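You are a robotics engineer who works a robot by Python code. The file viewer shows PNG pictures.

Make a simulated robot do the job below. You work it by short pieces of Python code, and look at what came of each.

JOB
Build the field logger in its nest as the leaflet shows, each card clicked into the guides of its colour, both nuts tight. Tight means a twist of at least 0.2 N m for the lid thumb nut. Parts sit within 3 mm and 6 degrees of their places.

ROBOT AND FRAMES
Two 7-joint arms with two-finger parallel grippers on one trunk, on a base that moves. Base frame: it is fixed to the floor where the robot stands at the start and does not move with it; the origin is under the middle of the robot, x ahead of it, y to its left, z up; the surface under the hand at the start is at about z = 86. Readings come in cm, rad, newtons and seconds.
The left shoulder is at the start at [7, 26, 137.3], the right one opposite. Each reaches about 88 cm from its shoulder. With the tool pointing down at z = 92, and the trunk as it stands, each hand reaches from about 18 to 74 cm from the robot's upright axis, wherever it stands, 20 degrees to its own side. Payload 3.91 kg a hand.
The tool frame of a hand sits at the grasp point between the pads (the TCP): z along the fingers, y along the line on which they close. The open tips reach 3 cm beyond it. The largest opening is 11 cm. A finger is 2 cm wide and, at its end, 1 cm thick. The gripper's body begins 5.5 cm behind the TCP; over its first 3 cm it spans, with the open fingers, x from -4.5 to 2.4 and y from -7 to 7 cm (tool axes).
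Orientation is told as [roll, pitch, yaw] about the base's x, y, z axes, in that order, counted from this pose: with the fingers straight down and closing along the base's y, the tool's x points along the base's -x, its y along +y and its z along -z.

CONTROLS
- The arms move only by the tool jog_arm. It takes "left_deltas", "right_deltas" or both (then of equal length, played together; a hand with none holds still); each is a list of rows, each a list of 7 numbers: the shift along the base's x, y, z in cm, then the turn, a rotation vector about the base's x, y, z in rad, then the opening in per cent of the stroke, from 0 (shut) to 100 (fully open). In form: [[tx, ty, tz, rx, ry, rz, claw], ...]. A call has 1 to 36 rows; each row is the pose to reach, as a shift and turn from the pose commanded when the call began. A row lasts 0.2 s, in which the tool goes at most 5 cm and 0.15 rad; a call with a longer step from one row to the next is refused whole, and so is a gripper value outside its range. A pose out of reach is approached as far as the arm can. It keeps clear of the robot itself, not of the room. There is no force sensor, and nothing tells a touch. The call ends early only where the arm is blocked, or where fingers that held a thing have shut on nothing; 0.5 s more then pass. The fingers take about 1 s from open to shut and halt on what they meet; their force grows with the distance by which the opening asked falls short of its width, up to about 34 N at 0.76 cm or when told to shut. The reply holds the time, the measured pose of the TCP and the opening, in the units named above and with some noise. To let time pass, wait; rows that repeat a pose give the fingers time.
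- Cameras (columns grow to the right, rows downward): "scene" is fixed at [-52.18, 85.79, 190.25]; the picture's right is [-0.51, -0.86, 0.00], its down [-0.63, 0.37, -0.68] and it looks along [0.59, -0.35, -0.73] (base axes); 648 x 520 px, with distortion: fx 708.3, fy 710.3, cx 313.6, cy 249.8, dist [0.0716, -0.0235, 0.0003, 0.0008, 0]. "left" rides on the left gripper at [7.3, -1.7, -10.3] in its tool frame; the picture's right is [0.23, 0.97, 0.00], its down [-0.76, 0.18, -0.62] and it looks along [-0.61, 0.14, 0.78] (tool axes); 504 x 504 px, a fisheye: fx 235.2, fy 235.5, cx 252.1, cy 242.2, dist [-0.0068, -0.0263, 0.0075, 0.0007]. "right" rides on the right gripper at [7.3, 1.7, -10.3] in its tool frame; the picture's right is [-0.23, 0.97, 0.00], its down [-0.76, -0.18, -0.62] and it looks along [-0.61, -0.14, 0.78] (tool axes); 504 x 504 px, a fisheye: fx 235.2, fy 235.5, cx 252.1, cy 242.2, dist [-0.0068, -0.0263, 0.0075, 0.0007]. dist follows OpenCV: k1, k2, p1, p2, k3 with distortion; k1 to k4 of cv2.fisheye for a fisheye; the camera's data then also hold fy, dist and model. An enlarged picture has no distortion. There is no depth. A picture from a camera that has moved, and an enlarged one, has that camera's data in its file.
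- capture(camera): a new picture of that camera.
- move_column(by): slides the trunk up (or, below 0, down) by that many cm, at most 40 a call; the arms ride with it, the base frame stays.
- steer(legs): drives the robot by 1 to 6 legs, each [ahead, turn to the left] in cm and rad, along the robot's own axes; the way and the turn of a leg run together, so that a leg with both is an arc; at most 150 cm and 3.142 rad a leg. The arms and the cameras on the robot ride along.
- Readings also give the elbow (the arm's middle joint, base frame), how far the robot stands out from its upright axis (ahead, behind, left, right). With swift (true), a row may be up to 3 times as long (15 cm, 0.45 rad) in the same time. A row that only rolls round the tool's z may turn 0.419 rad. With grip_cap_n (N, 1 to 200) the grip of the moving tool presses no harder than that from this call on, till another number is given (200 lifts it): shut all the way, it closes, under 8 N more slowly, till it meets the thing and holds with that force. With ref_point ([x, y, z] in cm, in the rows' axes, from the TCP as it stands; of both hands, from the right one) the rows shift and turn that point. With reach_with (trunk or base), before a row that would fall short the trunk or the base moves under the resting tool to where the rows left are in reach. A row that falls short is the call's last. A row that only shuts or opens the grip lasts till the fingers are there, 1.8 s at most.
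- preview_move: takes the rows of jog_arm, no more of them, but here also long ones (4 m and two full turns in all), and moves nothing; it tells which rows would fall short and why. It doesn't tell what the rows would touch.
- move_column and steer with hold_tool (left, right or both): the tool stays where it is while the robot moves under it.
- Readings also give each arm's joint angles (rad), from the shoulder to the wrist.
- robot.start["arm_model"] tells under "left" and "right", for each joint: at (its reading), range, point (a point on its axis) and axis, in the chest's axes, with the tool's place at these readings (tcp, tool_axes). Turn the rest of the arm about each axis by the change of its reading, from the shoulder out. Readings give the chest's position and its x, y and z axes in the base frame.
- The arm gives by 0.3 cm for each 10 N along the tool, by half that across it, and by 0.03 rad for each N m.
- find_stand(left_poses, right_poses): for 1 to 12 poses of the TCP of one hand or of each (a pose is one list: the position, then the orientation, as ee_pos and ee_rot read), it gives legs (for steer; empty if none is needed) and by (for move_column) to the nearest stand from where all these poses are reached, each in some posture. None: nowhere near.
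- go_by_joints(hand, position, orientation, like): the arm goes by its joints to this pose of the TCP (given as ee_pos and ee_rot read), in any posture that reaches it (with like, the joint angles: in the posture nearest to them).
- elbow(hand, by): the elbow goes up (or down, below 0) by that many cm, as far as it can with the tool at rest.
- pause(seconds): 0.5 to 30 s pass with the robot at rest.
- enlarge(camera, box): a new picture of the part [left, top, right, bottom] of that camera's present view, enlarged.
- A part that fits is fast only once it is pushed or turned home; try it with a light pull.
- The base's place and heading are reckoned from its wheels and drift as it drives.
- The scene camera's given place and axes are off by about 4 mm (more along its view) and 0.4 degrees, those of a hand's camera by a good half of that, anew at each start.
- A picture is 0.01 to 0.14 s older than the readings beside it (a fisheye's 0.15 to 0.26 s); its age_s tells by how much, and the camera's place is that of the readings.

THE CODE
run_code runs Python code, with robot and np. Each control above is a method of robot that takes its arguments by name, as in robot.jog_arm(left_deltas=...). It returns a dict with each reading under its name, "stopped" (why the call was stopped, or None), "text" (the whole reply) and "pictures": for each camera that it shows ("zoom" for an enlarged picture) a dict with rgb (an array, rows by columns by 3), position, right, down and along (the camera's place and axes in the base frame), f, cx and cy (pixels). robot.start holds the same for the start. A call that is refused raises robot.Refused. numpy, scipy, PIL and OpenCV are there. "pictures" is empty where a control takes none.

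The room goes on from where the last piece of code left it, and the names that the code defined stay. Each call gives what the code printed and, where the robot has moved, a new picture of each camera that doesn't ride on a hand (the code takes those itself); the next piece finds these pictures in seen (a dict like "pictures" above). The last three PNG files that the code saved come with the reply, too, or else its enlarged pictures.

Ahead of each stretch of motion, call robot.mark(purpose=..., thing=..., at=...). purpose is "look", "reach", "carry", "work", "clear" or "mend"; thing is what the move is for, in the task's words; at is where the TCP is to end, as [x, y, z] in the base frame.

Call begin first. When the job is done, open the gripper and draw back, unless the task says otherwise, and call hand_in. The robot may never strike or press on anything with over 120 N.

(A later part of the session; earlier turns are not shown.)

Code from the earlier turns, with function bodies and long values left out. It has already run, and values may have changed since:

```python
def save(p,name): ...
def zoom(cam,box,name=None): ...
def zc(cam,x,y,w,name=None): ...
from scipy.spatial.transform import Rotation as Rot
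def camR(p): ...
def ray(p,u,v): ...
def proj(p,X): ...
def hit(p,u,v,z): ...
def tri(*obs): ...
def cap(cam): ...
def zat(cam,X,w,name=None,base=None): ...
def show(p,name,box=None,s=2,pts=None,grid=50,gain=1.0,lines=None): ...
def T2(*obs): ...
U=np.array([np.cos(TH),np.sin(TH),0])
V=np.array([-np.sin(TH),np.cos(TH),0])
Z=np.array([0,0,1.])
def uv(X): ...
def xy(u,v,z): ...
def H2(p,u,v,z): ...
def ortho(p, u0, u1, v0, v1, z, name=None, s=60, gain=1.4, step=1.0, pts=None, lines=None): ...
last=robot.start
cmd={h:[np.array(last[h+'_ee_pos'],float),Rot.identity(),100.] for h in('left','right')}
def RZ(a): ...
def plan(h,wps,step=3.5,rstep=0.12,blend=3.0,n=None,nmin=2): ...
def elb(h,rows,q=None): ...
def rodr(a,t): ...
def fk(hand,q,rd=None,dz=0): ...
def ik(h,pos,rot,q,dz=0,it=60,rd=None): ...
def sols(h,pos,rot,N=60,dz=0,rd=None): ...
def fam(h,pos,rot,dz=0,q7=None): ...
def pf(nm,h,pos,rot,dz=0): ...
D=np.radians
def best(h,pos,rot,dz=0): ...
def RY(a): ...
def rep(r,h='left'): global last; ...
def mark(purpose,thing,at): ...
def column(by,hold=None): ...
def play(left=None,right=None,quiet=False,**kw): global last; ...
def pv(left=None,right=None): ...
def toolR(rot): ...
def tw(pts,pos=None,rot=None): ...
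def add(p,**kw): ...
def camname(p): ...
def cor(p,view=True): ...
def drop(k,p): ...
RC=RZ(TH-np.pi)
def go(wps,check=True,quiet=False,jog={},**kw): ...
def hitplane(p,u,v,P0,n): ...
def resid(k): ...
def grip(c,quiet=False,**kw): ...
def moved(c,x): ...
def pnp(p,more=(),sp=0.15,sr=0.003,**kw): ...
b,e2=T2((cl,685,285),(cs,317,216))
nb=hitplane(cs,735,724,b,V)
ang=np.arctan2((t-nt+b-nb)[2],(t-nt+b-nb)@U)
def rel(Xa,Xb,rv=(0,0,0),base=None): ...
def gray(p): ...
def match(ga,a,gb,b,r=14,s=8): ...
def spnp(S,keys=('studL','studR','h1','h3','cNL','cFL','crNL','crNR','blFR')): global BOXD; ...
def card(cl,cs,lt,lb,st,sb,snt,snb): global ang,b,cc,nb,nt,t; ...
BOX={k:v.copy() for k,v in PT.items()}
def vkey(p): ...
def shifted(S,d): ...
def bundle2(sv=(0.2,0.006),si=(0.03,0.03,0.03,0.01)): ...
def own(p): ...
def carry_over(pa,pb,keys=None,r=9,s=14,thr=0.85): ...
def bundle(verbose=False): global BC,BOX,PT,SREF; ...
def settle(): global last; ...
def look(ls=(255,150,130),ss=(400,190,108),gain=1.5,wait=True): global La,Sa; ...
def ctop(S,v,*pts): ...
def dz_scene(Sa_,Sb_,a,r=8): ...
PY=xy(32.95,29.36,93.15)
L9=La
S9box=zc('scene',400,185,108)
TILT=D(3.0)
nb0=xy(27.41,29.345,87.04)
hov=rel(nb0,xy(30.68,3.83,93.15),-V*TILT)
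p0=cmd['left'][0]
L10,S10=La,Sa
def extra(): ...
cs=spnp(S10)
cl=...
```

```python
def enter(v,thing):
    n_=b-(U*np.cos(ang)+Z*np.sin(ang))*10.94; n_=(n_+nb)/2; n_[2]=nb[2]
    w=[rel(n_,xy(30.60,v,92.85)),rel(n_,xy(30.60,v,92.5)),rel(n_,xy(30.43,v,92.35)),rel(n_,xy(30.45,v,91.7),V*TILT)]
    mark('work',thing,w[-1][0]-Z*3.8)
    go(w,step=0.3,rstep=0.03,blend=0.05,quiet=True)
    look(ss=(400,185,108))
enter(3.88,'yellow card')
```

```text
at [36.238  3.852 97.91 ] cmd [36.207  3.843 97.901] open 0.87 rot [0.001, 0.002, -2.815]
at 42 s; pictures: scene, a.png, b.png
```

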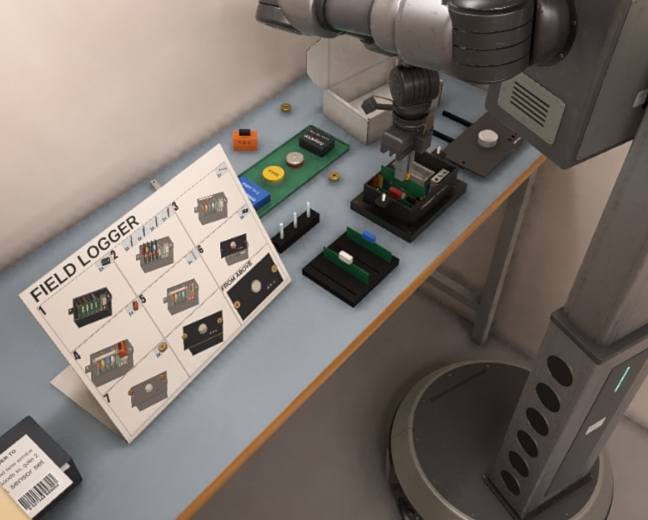

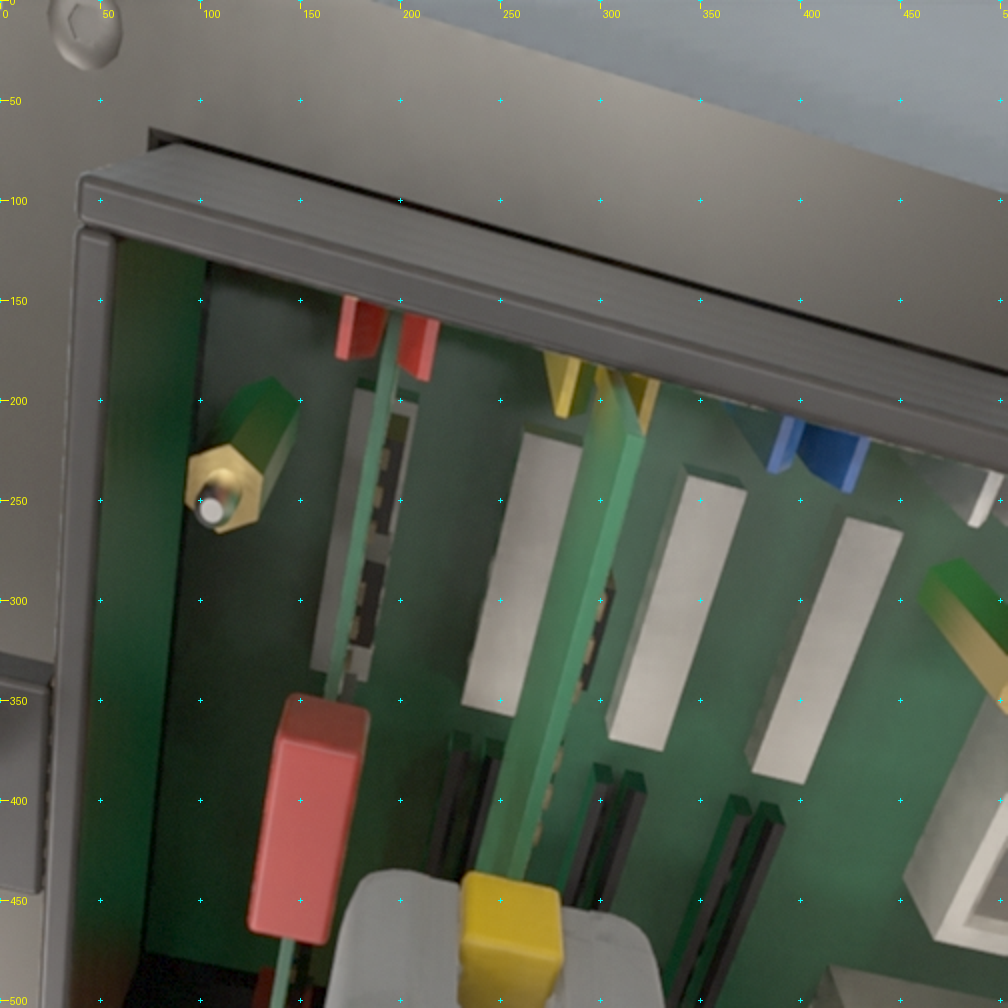

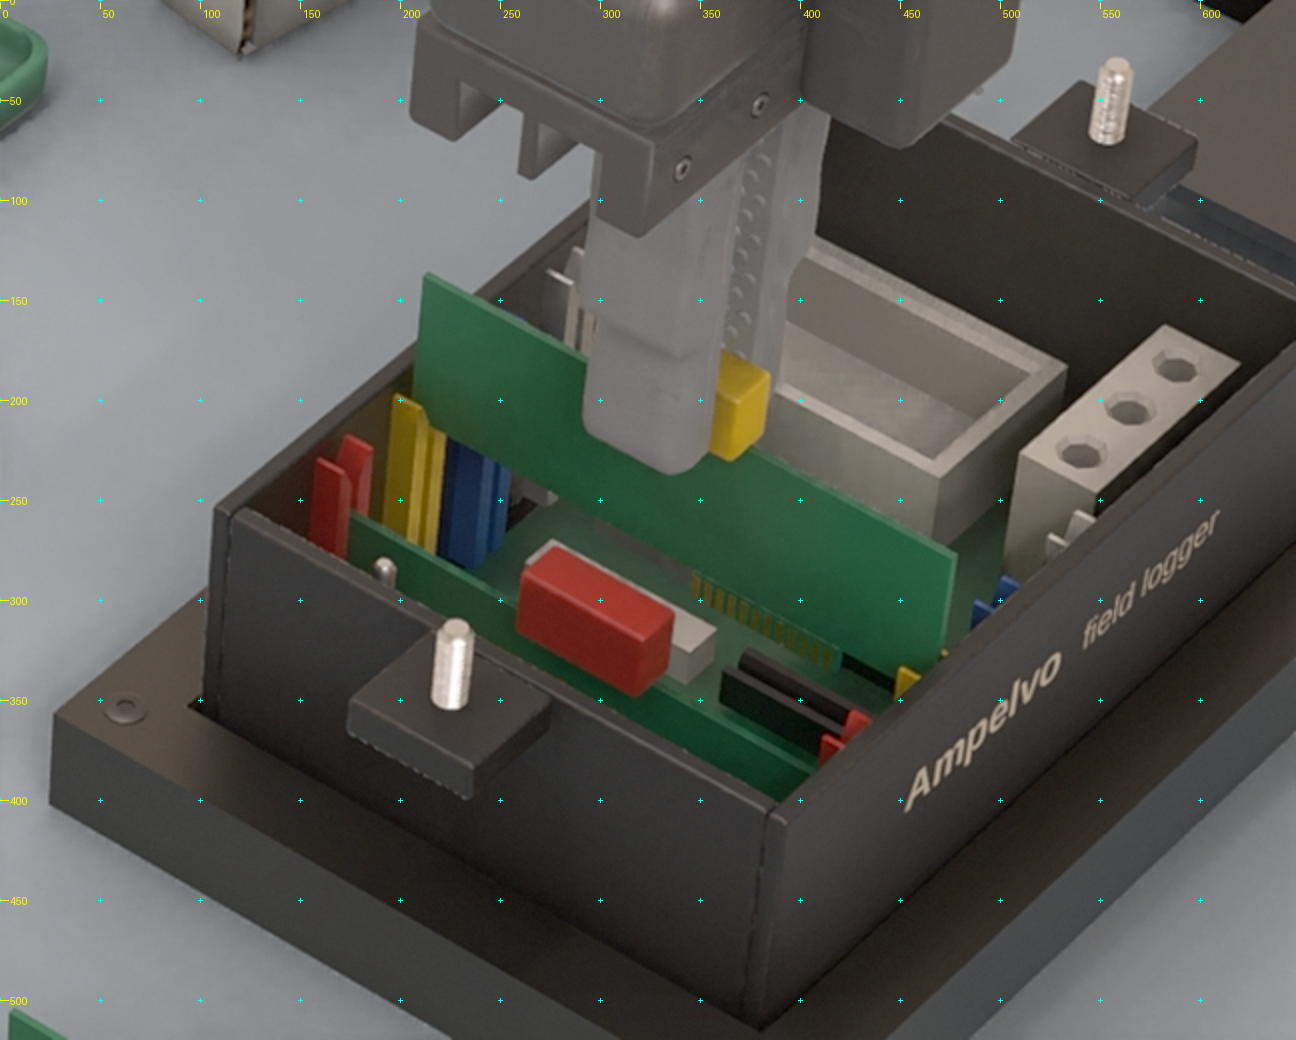

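```python
def press(thing,down=4.5,pull=3.62):
    mark('work',thing,cmd['left'][0]-Z*pull)
    zs=[-.3,-.9,-1.6,-2.3,-2.9,-3.35,-3.7,-4.0,-4.3,-down,-down,-down,-4.0,-pull]
    play([[0,0,z,0,0,0,0] for z in zs],quiet=True)
    look(ss=(400,185,108))
ctop(Sa,3.88,(427,273),(956,553))
press('yellow card')
def cardline(v,z=91.02): 
    show(spnp(Sa),'b.png',gain=1.5,pts=[xy(u,v,z) for u in(40.5,39.5,33,32,31.2)])
cardline(3.88)
```

```text
box moved du,dv,dyaw [ 0.059 -0.062 -0.   ] ['studR', 'h1', 'h3', 'cFL', 'crNL', 'crNR', 'blFR'] rms px 0.15997747851022284
card top [41.387  3.88  94.867]
card top [30.425  3.88  94.93 ]
at [36.168  3.77  94.17 ] cmd [36.207  3.843 94.281] open 0.87 rot [0.0, 0.0, -2.816]
box moved du,dv,dyaw [ 0.076 -0.081  0.001] ['studR', 'h1', 'h3', 'cFL', 'crNL', 'crNR', 'blFR'] rms px 0.17718722210737908
at 46 s; pictures: scene, a.png, b.png
```

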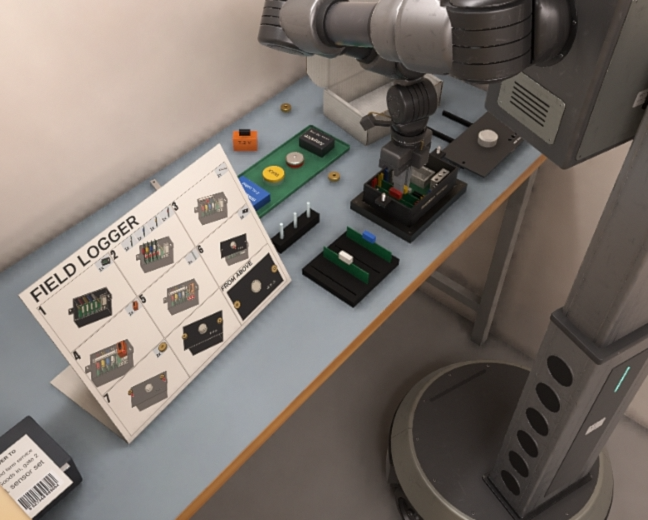

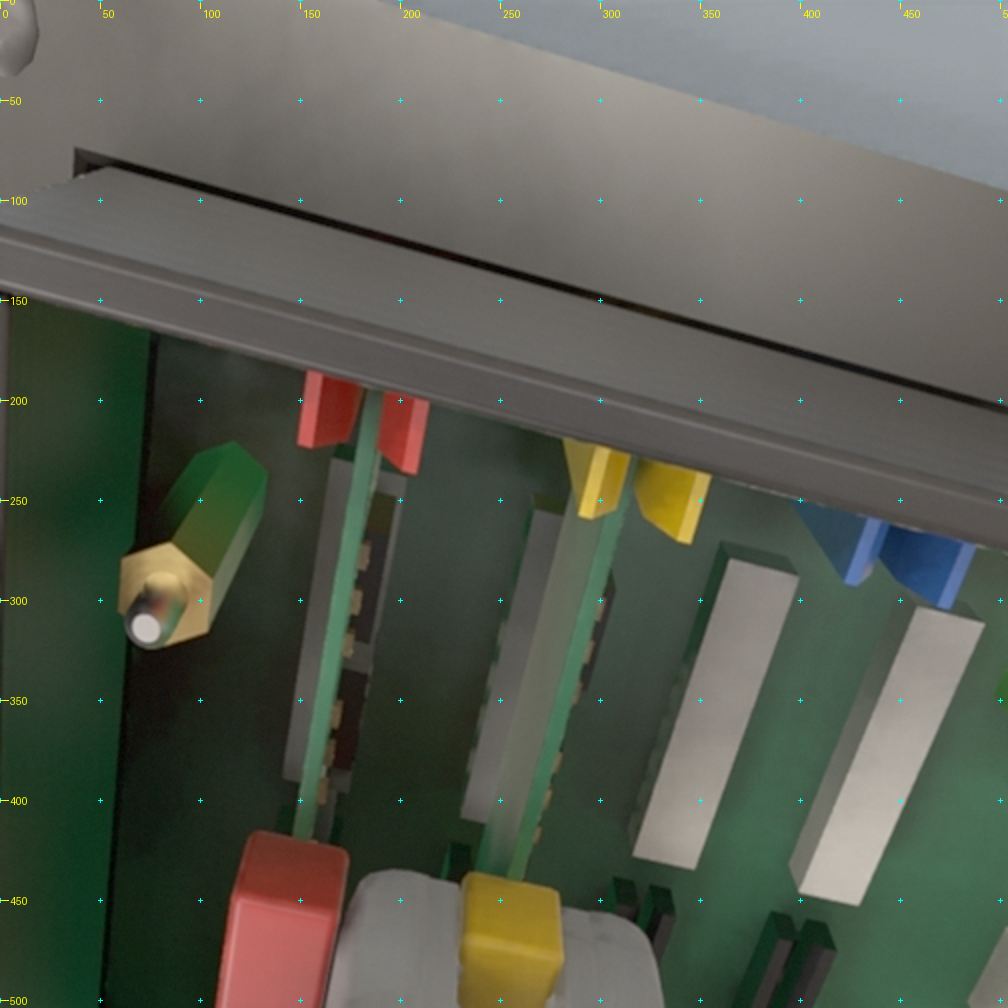

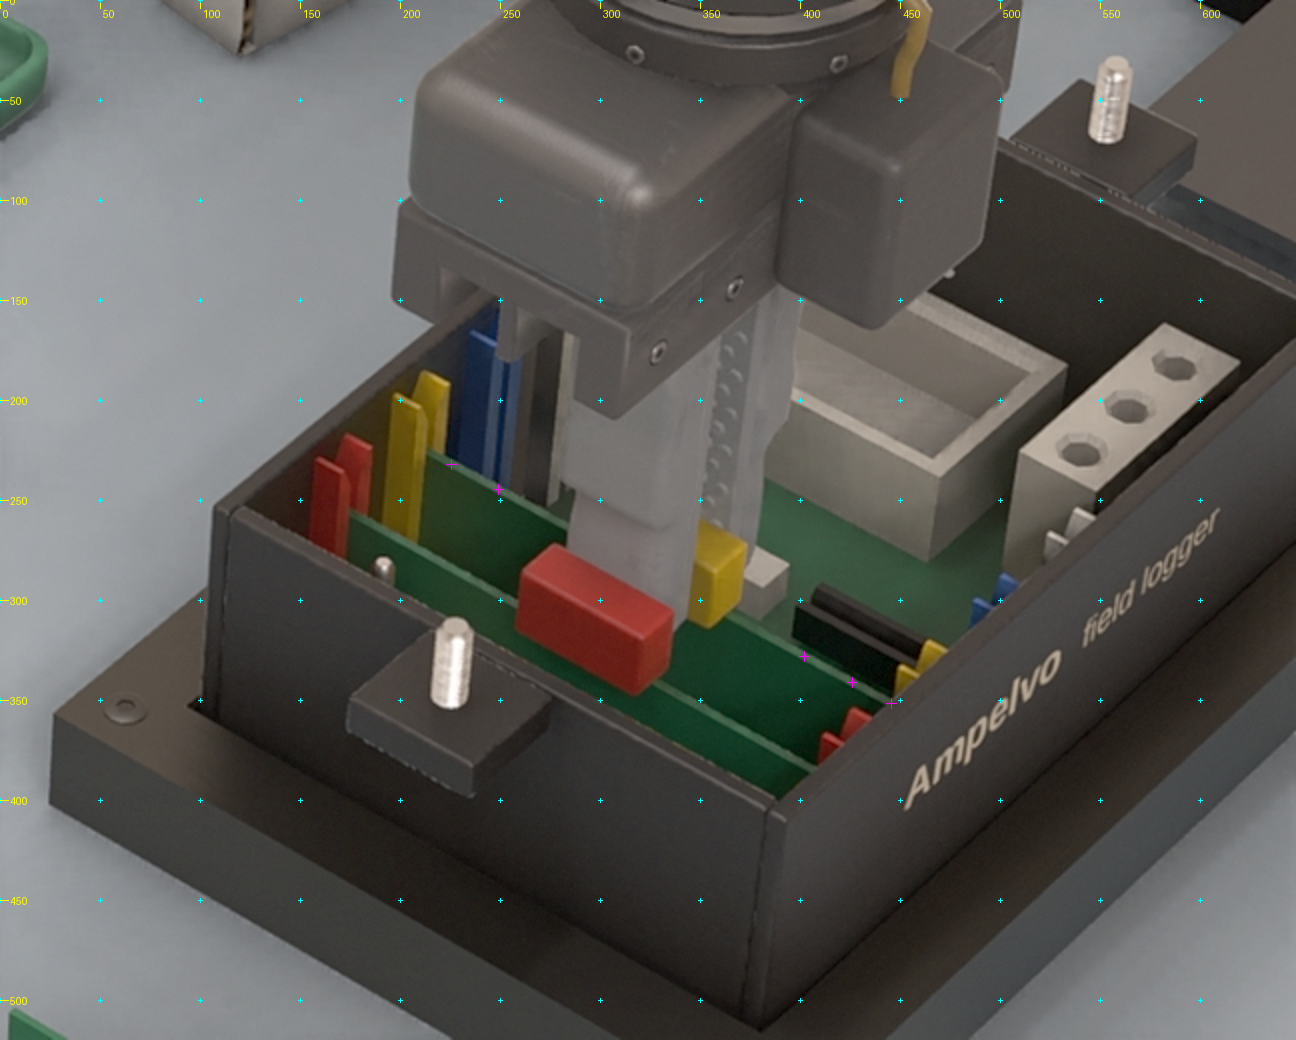

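```python
def next_card(prev,thing,vr,ur,vs):
    mark('clear',prev,cmd['left'][0]+Z*4)
    play([[0,0,-0.12,0,0,0,11]]*2,quiet=True); print('open',last['left_opening'])
    assert last['left_opening']>1.1
    p0=cmd['left'][0]; P=xy(ur+5.5,vr,93.25)
    mark('reach',thing,P)
    go([(p0+xy(0,-0.04,2.2),RC,11),(p0+xy(0,0,5),RC,12),(xy(34.3,14.5,99),RC,20),(P+Z*4.5,RC,20),(P,RC,20)],step=2.6,blend=1.5)
    grip(0)
    assert 0.7<last['left_opening']<1.05
    hov=rel(xy(ur,vr,87.04),xy(30.80,vs-0.06,93.15),-V*TILT)
    mark('carry',thing,hov[0]-Z*5.5); p0=cmd['left'][0]
    go([(p0+Z*6.8,RC),(xy(34.2,15,102.3),RC),(xy(35.8,vs+1.5,102.3),hov[1]),hov],step=2.8,blend=1.5,quiet=True)
    look(ss=(400,180,108))
next_card('yellow card','blue card',18.55,27.45,1.68)
```

```text
open 1.17
stopped None | t 49.9 | uv [32.957 18.623 93.08 ] cmd [32.95 18.55 93.25] rot [-0.001, -0.004, -2.816] cmd [ 0.     0.    -2.818] open 2.18
   q [1.127, 0.745, -2.136, 2.244, -1.021, -0.773, 0.124] elbow [ 46.942  36.693 128.67 ] chest [-0.01, 0.0, 142.77]
    left joints allow a turn about the tool's z of [3.142, -2.793]
stopped None | t 50.7 | uv [32.998 18.715 93.24 ] cmd [32.95 18.55 93.25] rot [0.002, 0.0, -2.816] cmd [ 0.     0.    -2.818] open 0.89
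   q [1.126, 0.75, -2.136, 2.25, -1.018, -0.782, 0.12] elbow [ 47.154  36.853 128.55 ] chest [-0.09, 0.07, 142.68]
    left joints allow a turn about the tool's z of [3.142, -2.793]
at [36.024  1.392 99.65 ] cmd [35.967  1.62  99.639] open 0.89 rot [0.001, 0.052, -2.814]
at 54 s; pictures: scene, a.png, b.png
```

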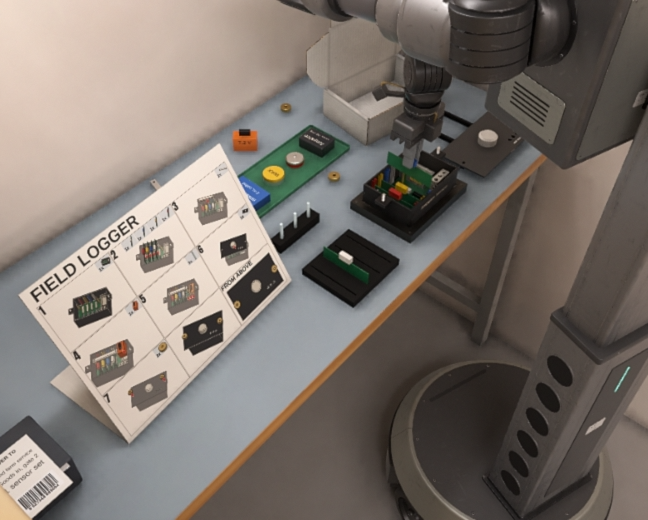

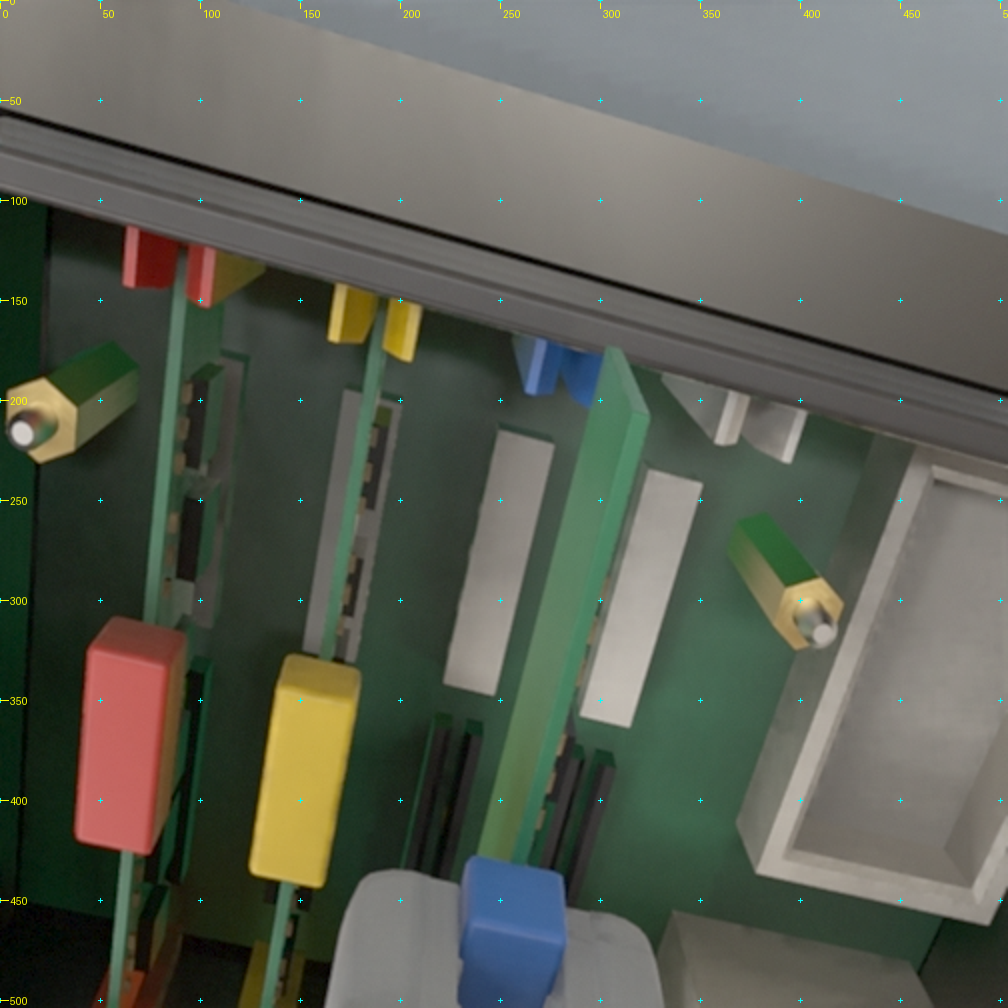

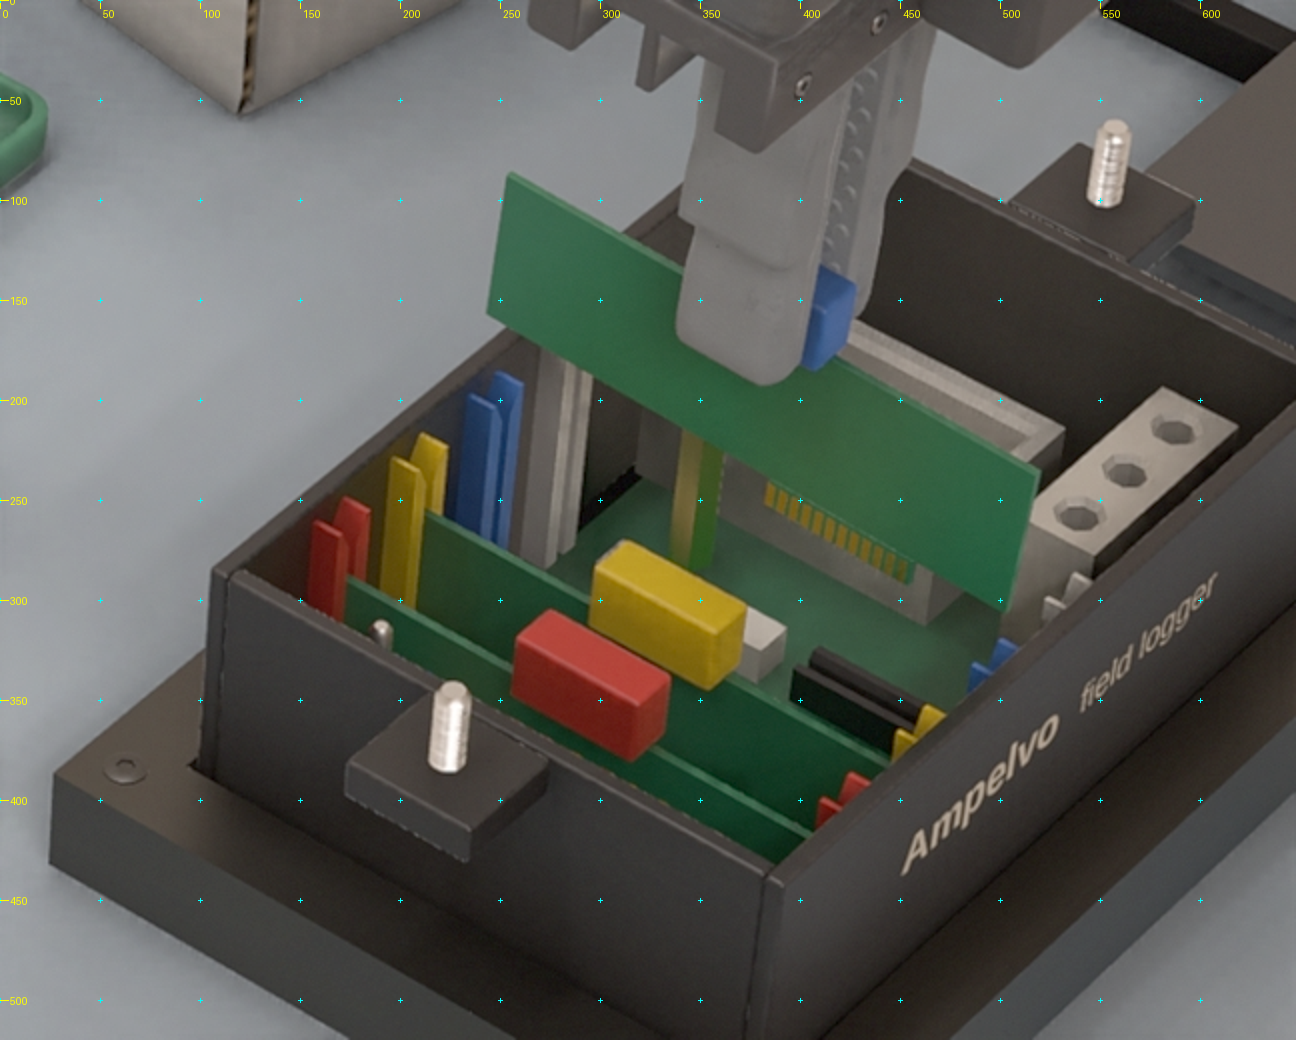

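```python
L11,S11=La,Sa
cs=spnp(S11)
cl=pnp(L11,postL=(22,434),postR=(823,635),grL=(129,287),grR=(204,306),gyL=(334,341),gyR=(407,361),gbL=(531,394),gwL=(721,445),gwR=(786,463),kbNL=(444,683),kwNL=(582,715),crNL=(756,874),crNR=(993,925))
card(cl,cs,(641,414),(613,347),(511,172),(488,312),(1039,471),(1008,612))
```

```text
box moved du,dv,dyaw [ 0.049  0.029 -0.   ] ['studR', 'h1', 'h3', 'cFL', 'crNR', 'blFR'] rms px 0.11488393833191518
pnp left shift uv [ 0.082 -0.199 -0.081] rot [ 0.822  4.416 -0.003] res [-0.3  0.3 -1.1 -1.5  0.3 -0.5  0.   0.5  0.7  0.3 -0.7 -0.5  0.7 -0.   0.1 -0.5  1.3 -0.8  0.1  2.3 -0.8  2.4  1.  -1.9 -1.8  0.8]
far top [41.542  1.472 96.881] [0.004 0.004] far bottom [41.711  1.486 93.691] [0.004 0.004] 
near top [30.586  1.479 96.418] near bottom [30.738  1.479 93.192] tilt 2.5102028419385607 centre [36.144  1.479 95.045]
at 54 s; pictures: none, as the robot has not moved
```

```python
enter(1.68,'blue card')
```

```text
at [35.959  1.794 97.87 ] cmd [35.988  1.818 97.866] open 0.89 rot [0.0, 0.004, -2.818]
at 57 s; pictures: scene, a.png, b.png
```

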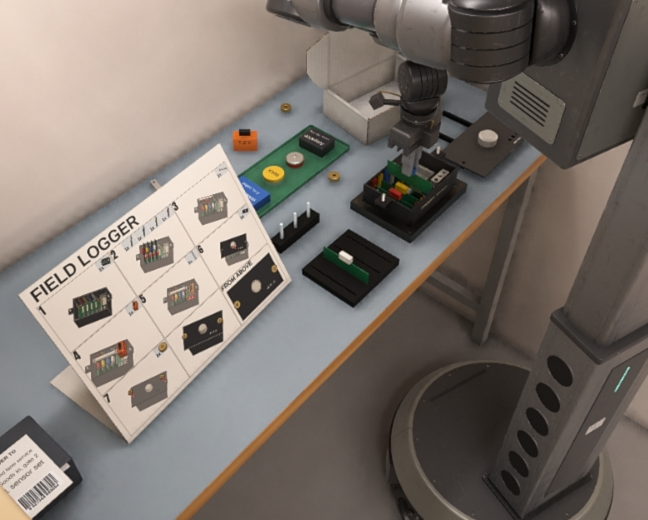

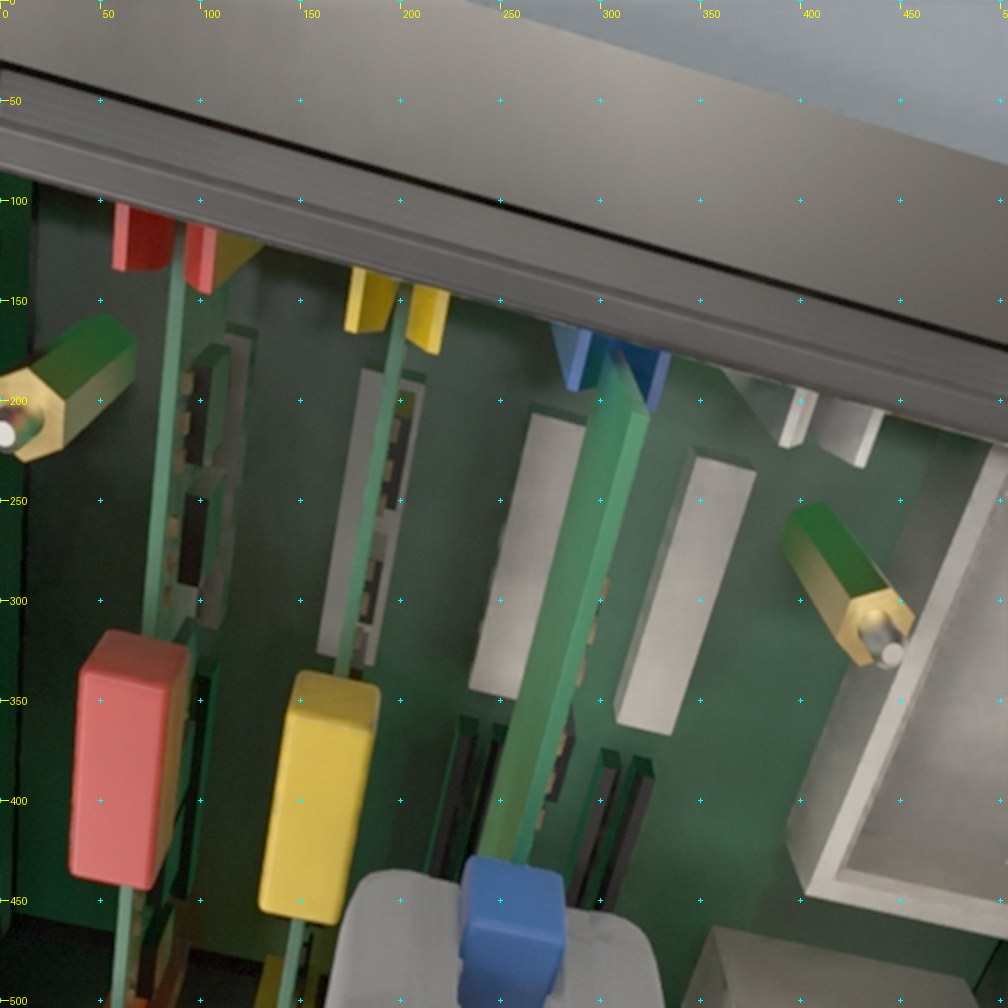

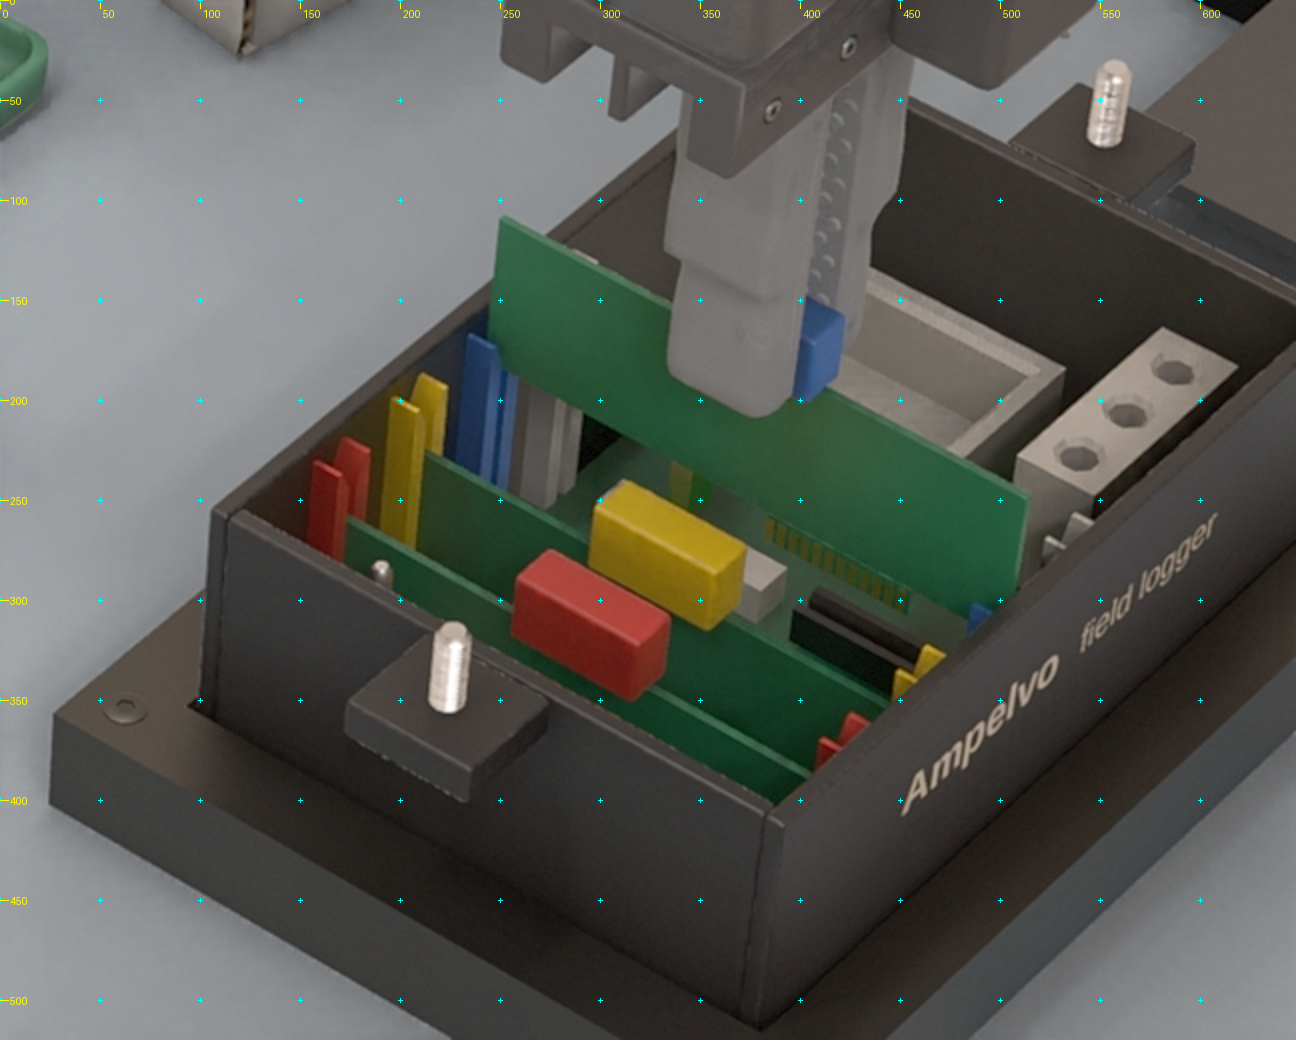

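```python
def press(thing,down=4.5,pull=3.62,dv=-0.05):
    mark('work',thing,cmd['left'][0]-Z*pull)
    zs=[-.3,-.9,-1.6,-2.3,-2.9,-3.35,-3.7,-4.0,-4.3,-down,-down,-down,-4.0,-pull]
    play([[*xy(0.02,dv,z),0,0,0,0] for z in zs],quiet=True)
    look(ss=(400,185,108))
ctop(Sa,1.68,(503,216),(1029,495))
press('blue card'); cardline(1.68)
```

```text
box moved du,dv,dyaw [ 0.045  0.03  -0.   ] ['studR', 'h1', 'h3', 'cFL', 'crNR', 'blFR'] rms px 0.11339111032466993
card top [41.355  1.68  94.824]
card top [30.414  1.68  94.805]
at [36.221  1.727 94.   ] cmd [36.008  1.768 94.246] open 0.89 rot [0.001, 0.001, -2.819]
box moved du,dv,dyaw [ 0.052  0.039 -0.001] ['studR', 'h1', 'h3', 'cFL', 'crNL', 'crNR', 'blFR'] rms px 0.08240642882622377
at 60 s; pictures: scene, a.png, b.png
```

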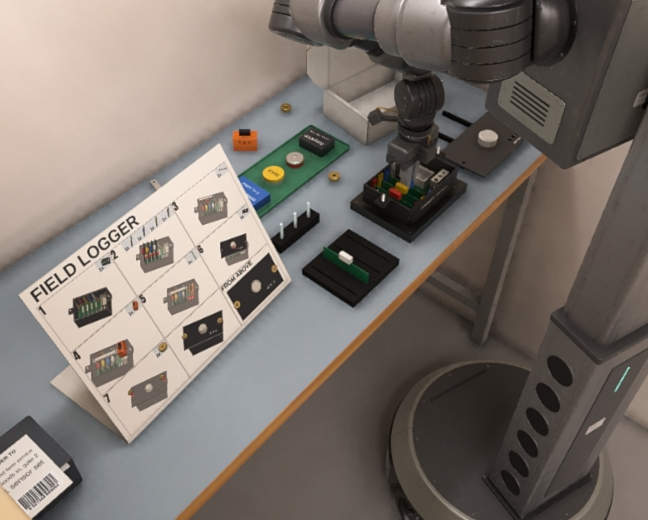

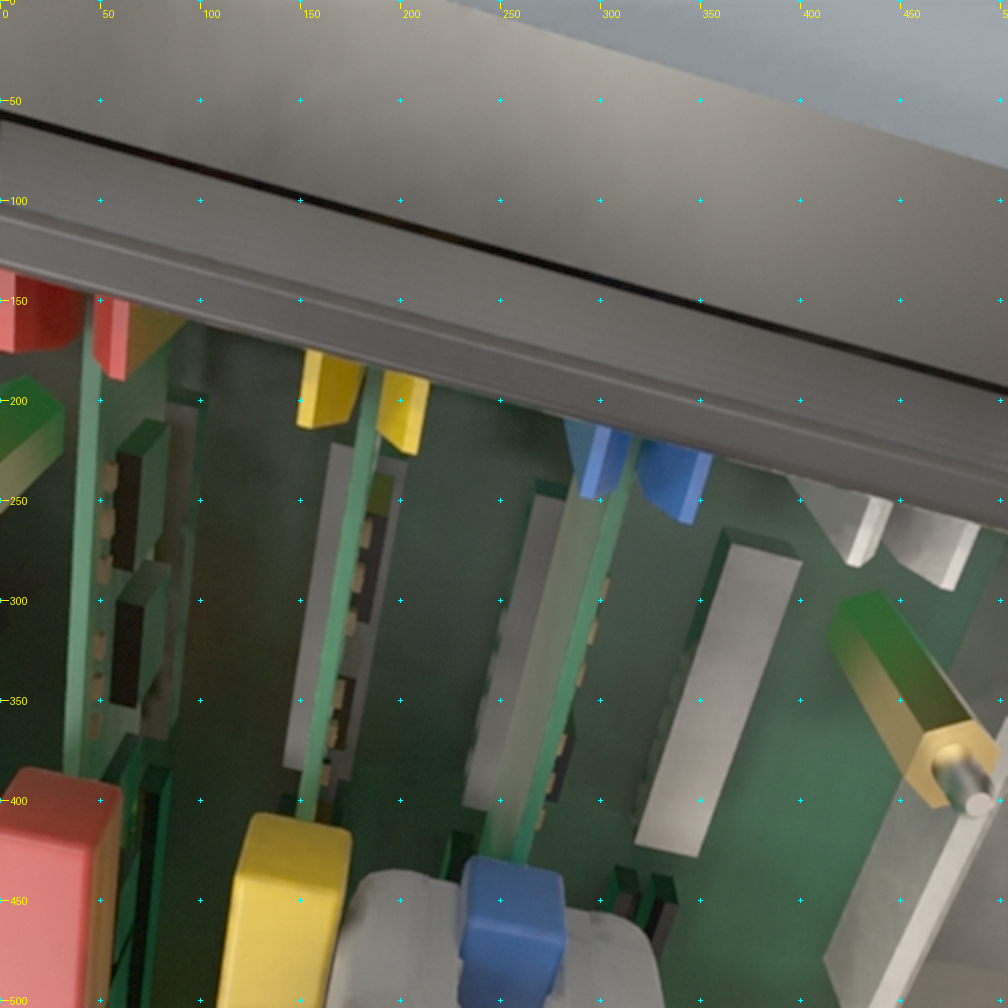

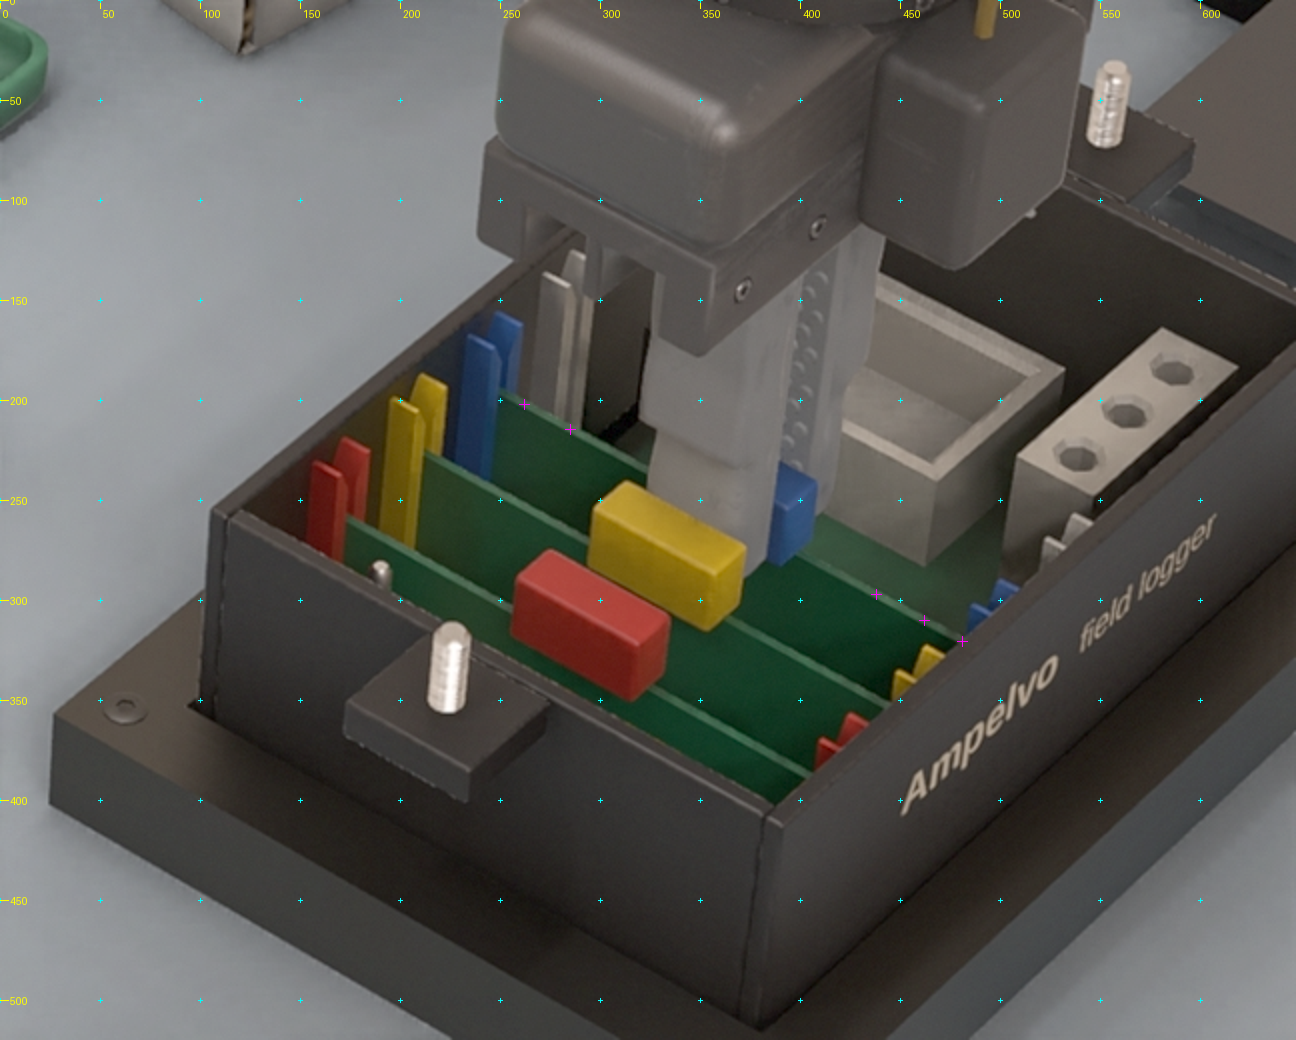

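```python
def next_card(prev,thing,vr,ur,vs):
    mark('clear',prev,cmd['left'][0]+Z*4)
    play([[*xy(0,-0.05,-0.12),0,0,0,11]]*2,quiet=True); print('open',last['left_opening'])
    assert last['left_opening']>1.1
    p0=cmd['left'][0]; P=xy(ur+5.48,vr,93.25)
    mark('reach',thing,P)
    go([(p0+xy(0,-0.04,2.2),RC,11),(p0+xy(0,0,5),RC,12),(xy(34.3,14.5,99),RC,20),(P+Z*4.5,RC,20),(P,RC,20)],step=2.6,blend=1.5,quiet=True)
    grip(0)
    assert 0.7<last['left_opening']<1.05
    hov=rel(xy(ur,vr,87.04),xy(30.72,vs+0.08,93.15),-V*TILT)
    mark('carry',thing,hov[0]-Z*5.5); p0=cmd['left'][0]
    go([(p0+Z*5.5,RC),(xy(34.2,16,102.3),RC),(xy(35.8,vs+1.5,102.3),hov[1]),hov],step=2.8,blend=1.5,quiet=True)
    look(ss=(400,180,108))
next_card('blue card','white card',25.745,27.41,-0.52)
```

```text
open 1.16
stopped None | t 65.6 | uv [33.082 25.817 93.08 ] cmd [32.89  25.745 93.25 ] rot [0.0, -0.003, -2.819] cmd [ 0.     0.    -2.818] open 0.87
   q [1.075, 1.028, -2.131, 2.244, -0.834, -0.77, -0.262] elbow [ 42.072  46.069 130.98 ] chest [0.09, -0.02, 142.7]
    left joints allow a turn about the tool's z of [2.618, -3.142]
at [35.808 -0.635 99.66 ] cmd [35.867 -0.44  99.638] open 0.87 rot [0.002, 0.05, -2.817]
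at 69 s; pictures: scene, a.png, b.png
```

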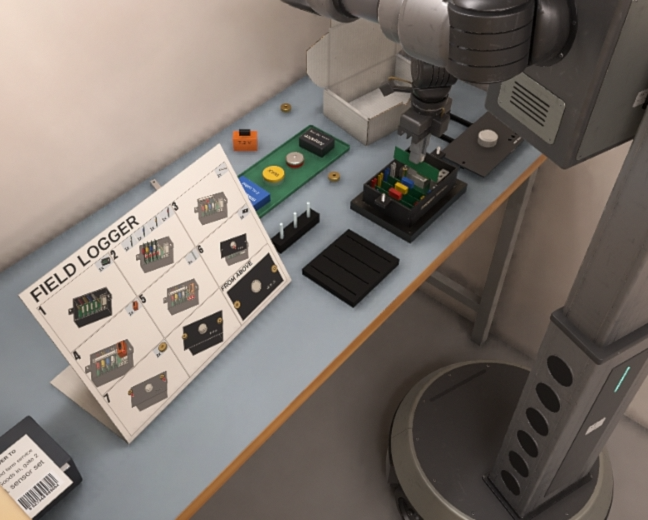

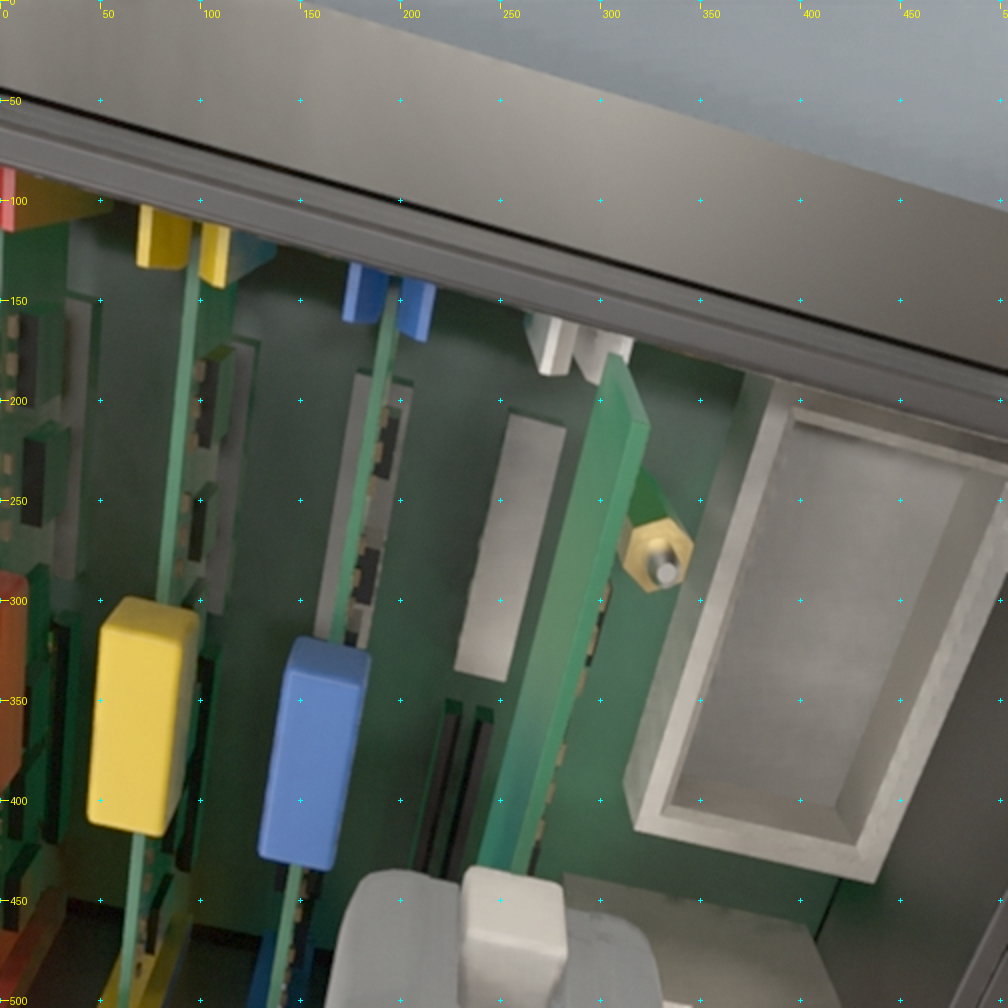

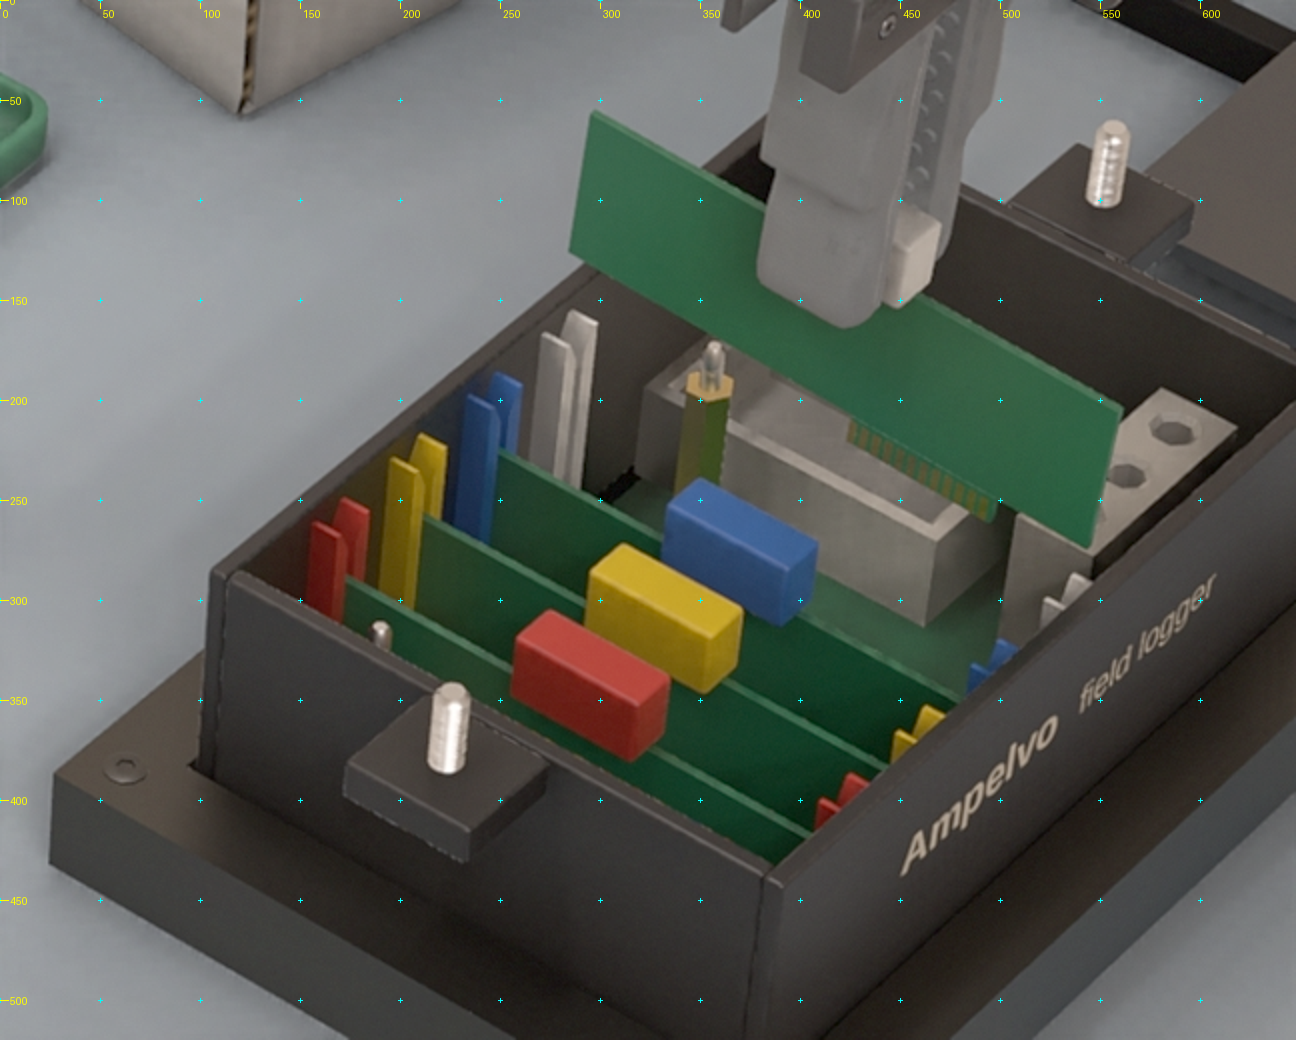

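```python
L12,S12=La,Sa; L12b=own(zc('left',330,185,120))
cs=spnp(S12)
k12=dict(postR=(667,573),gyL=(141,267),gyR=(218,287),gbL=(348,321),gbR=(421,340),gwL=(545,375),kwNL=(454,669),crNL=(636,829),crNR=(875,884))
cl=pnp(L12,**k12)
card(cl,cs,(641,424),(616,355),(595,111),(570,250),(1121,409),(1088,546))
assert abs(uv(b)[1]+.52)<.35 and abs(uv(nb)[0]-30.65)<.35 and abs(ang-TILT)<.015
enter(-0.52,'white card'); show(L12b,'c.png',gain=1.5)
```

```text
box moved du,dv,dyaw [ 0.055  0.051 -0.001] ['studR', 'h3', 'cFL', 'crNL', 'blFR'] rms px 0.05258674229369436
pnp left shift uv [-0.041 -0.172 -0.023] rot [-1.721  3.681 -0.733] res [-1.8 -0.3  1.4 -0.4 -0.6 -0.5  0.5  0.3 -0.6  0.4  1.2 -1.1  0.3  2.8 -1.3 -0.2  1.  -0.4]
far top [41.28  -0.598 97.097] [0.007 0.007] far bottom [41.469 -0.615 93.907] [0.032 0.032] 
near top [30.367 -0.606 96.545] near bottom [30.547 -0.606 93.397] tilt 2.784051672286956 centre [35.916 -0.606 95.236]
at [35.961 -0.243 97.55 ] cmd [36.093 -0.349 97.654] open 0.87 rot [0.001, -0.001, -2.817]
at 72 s; pictures: scene, a.png, b.png, c.png
```

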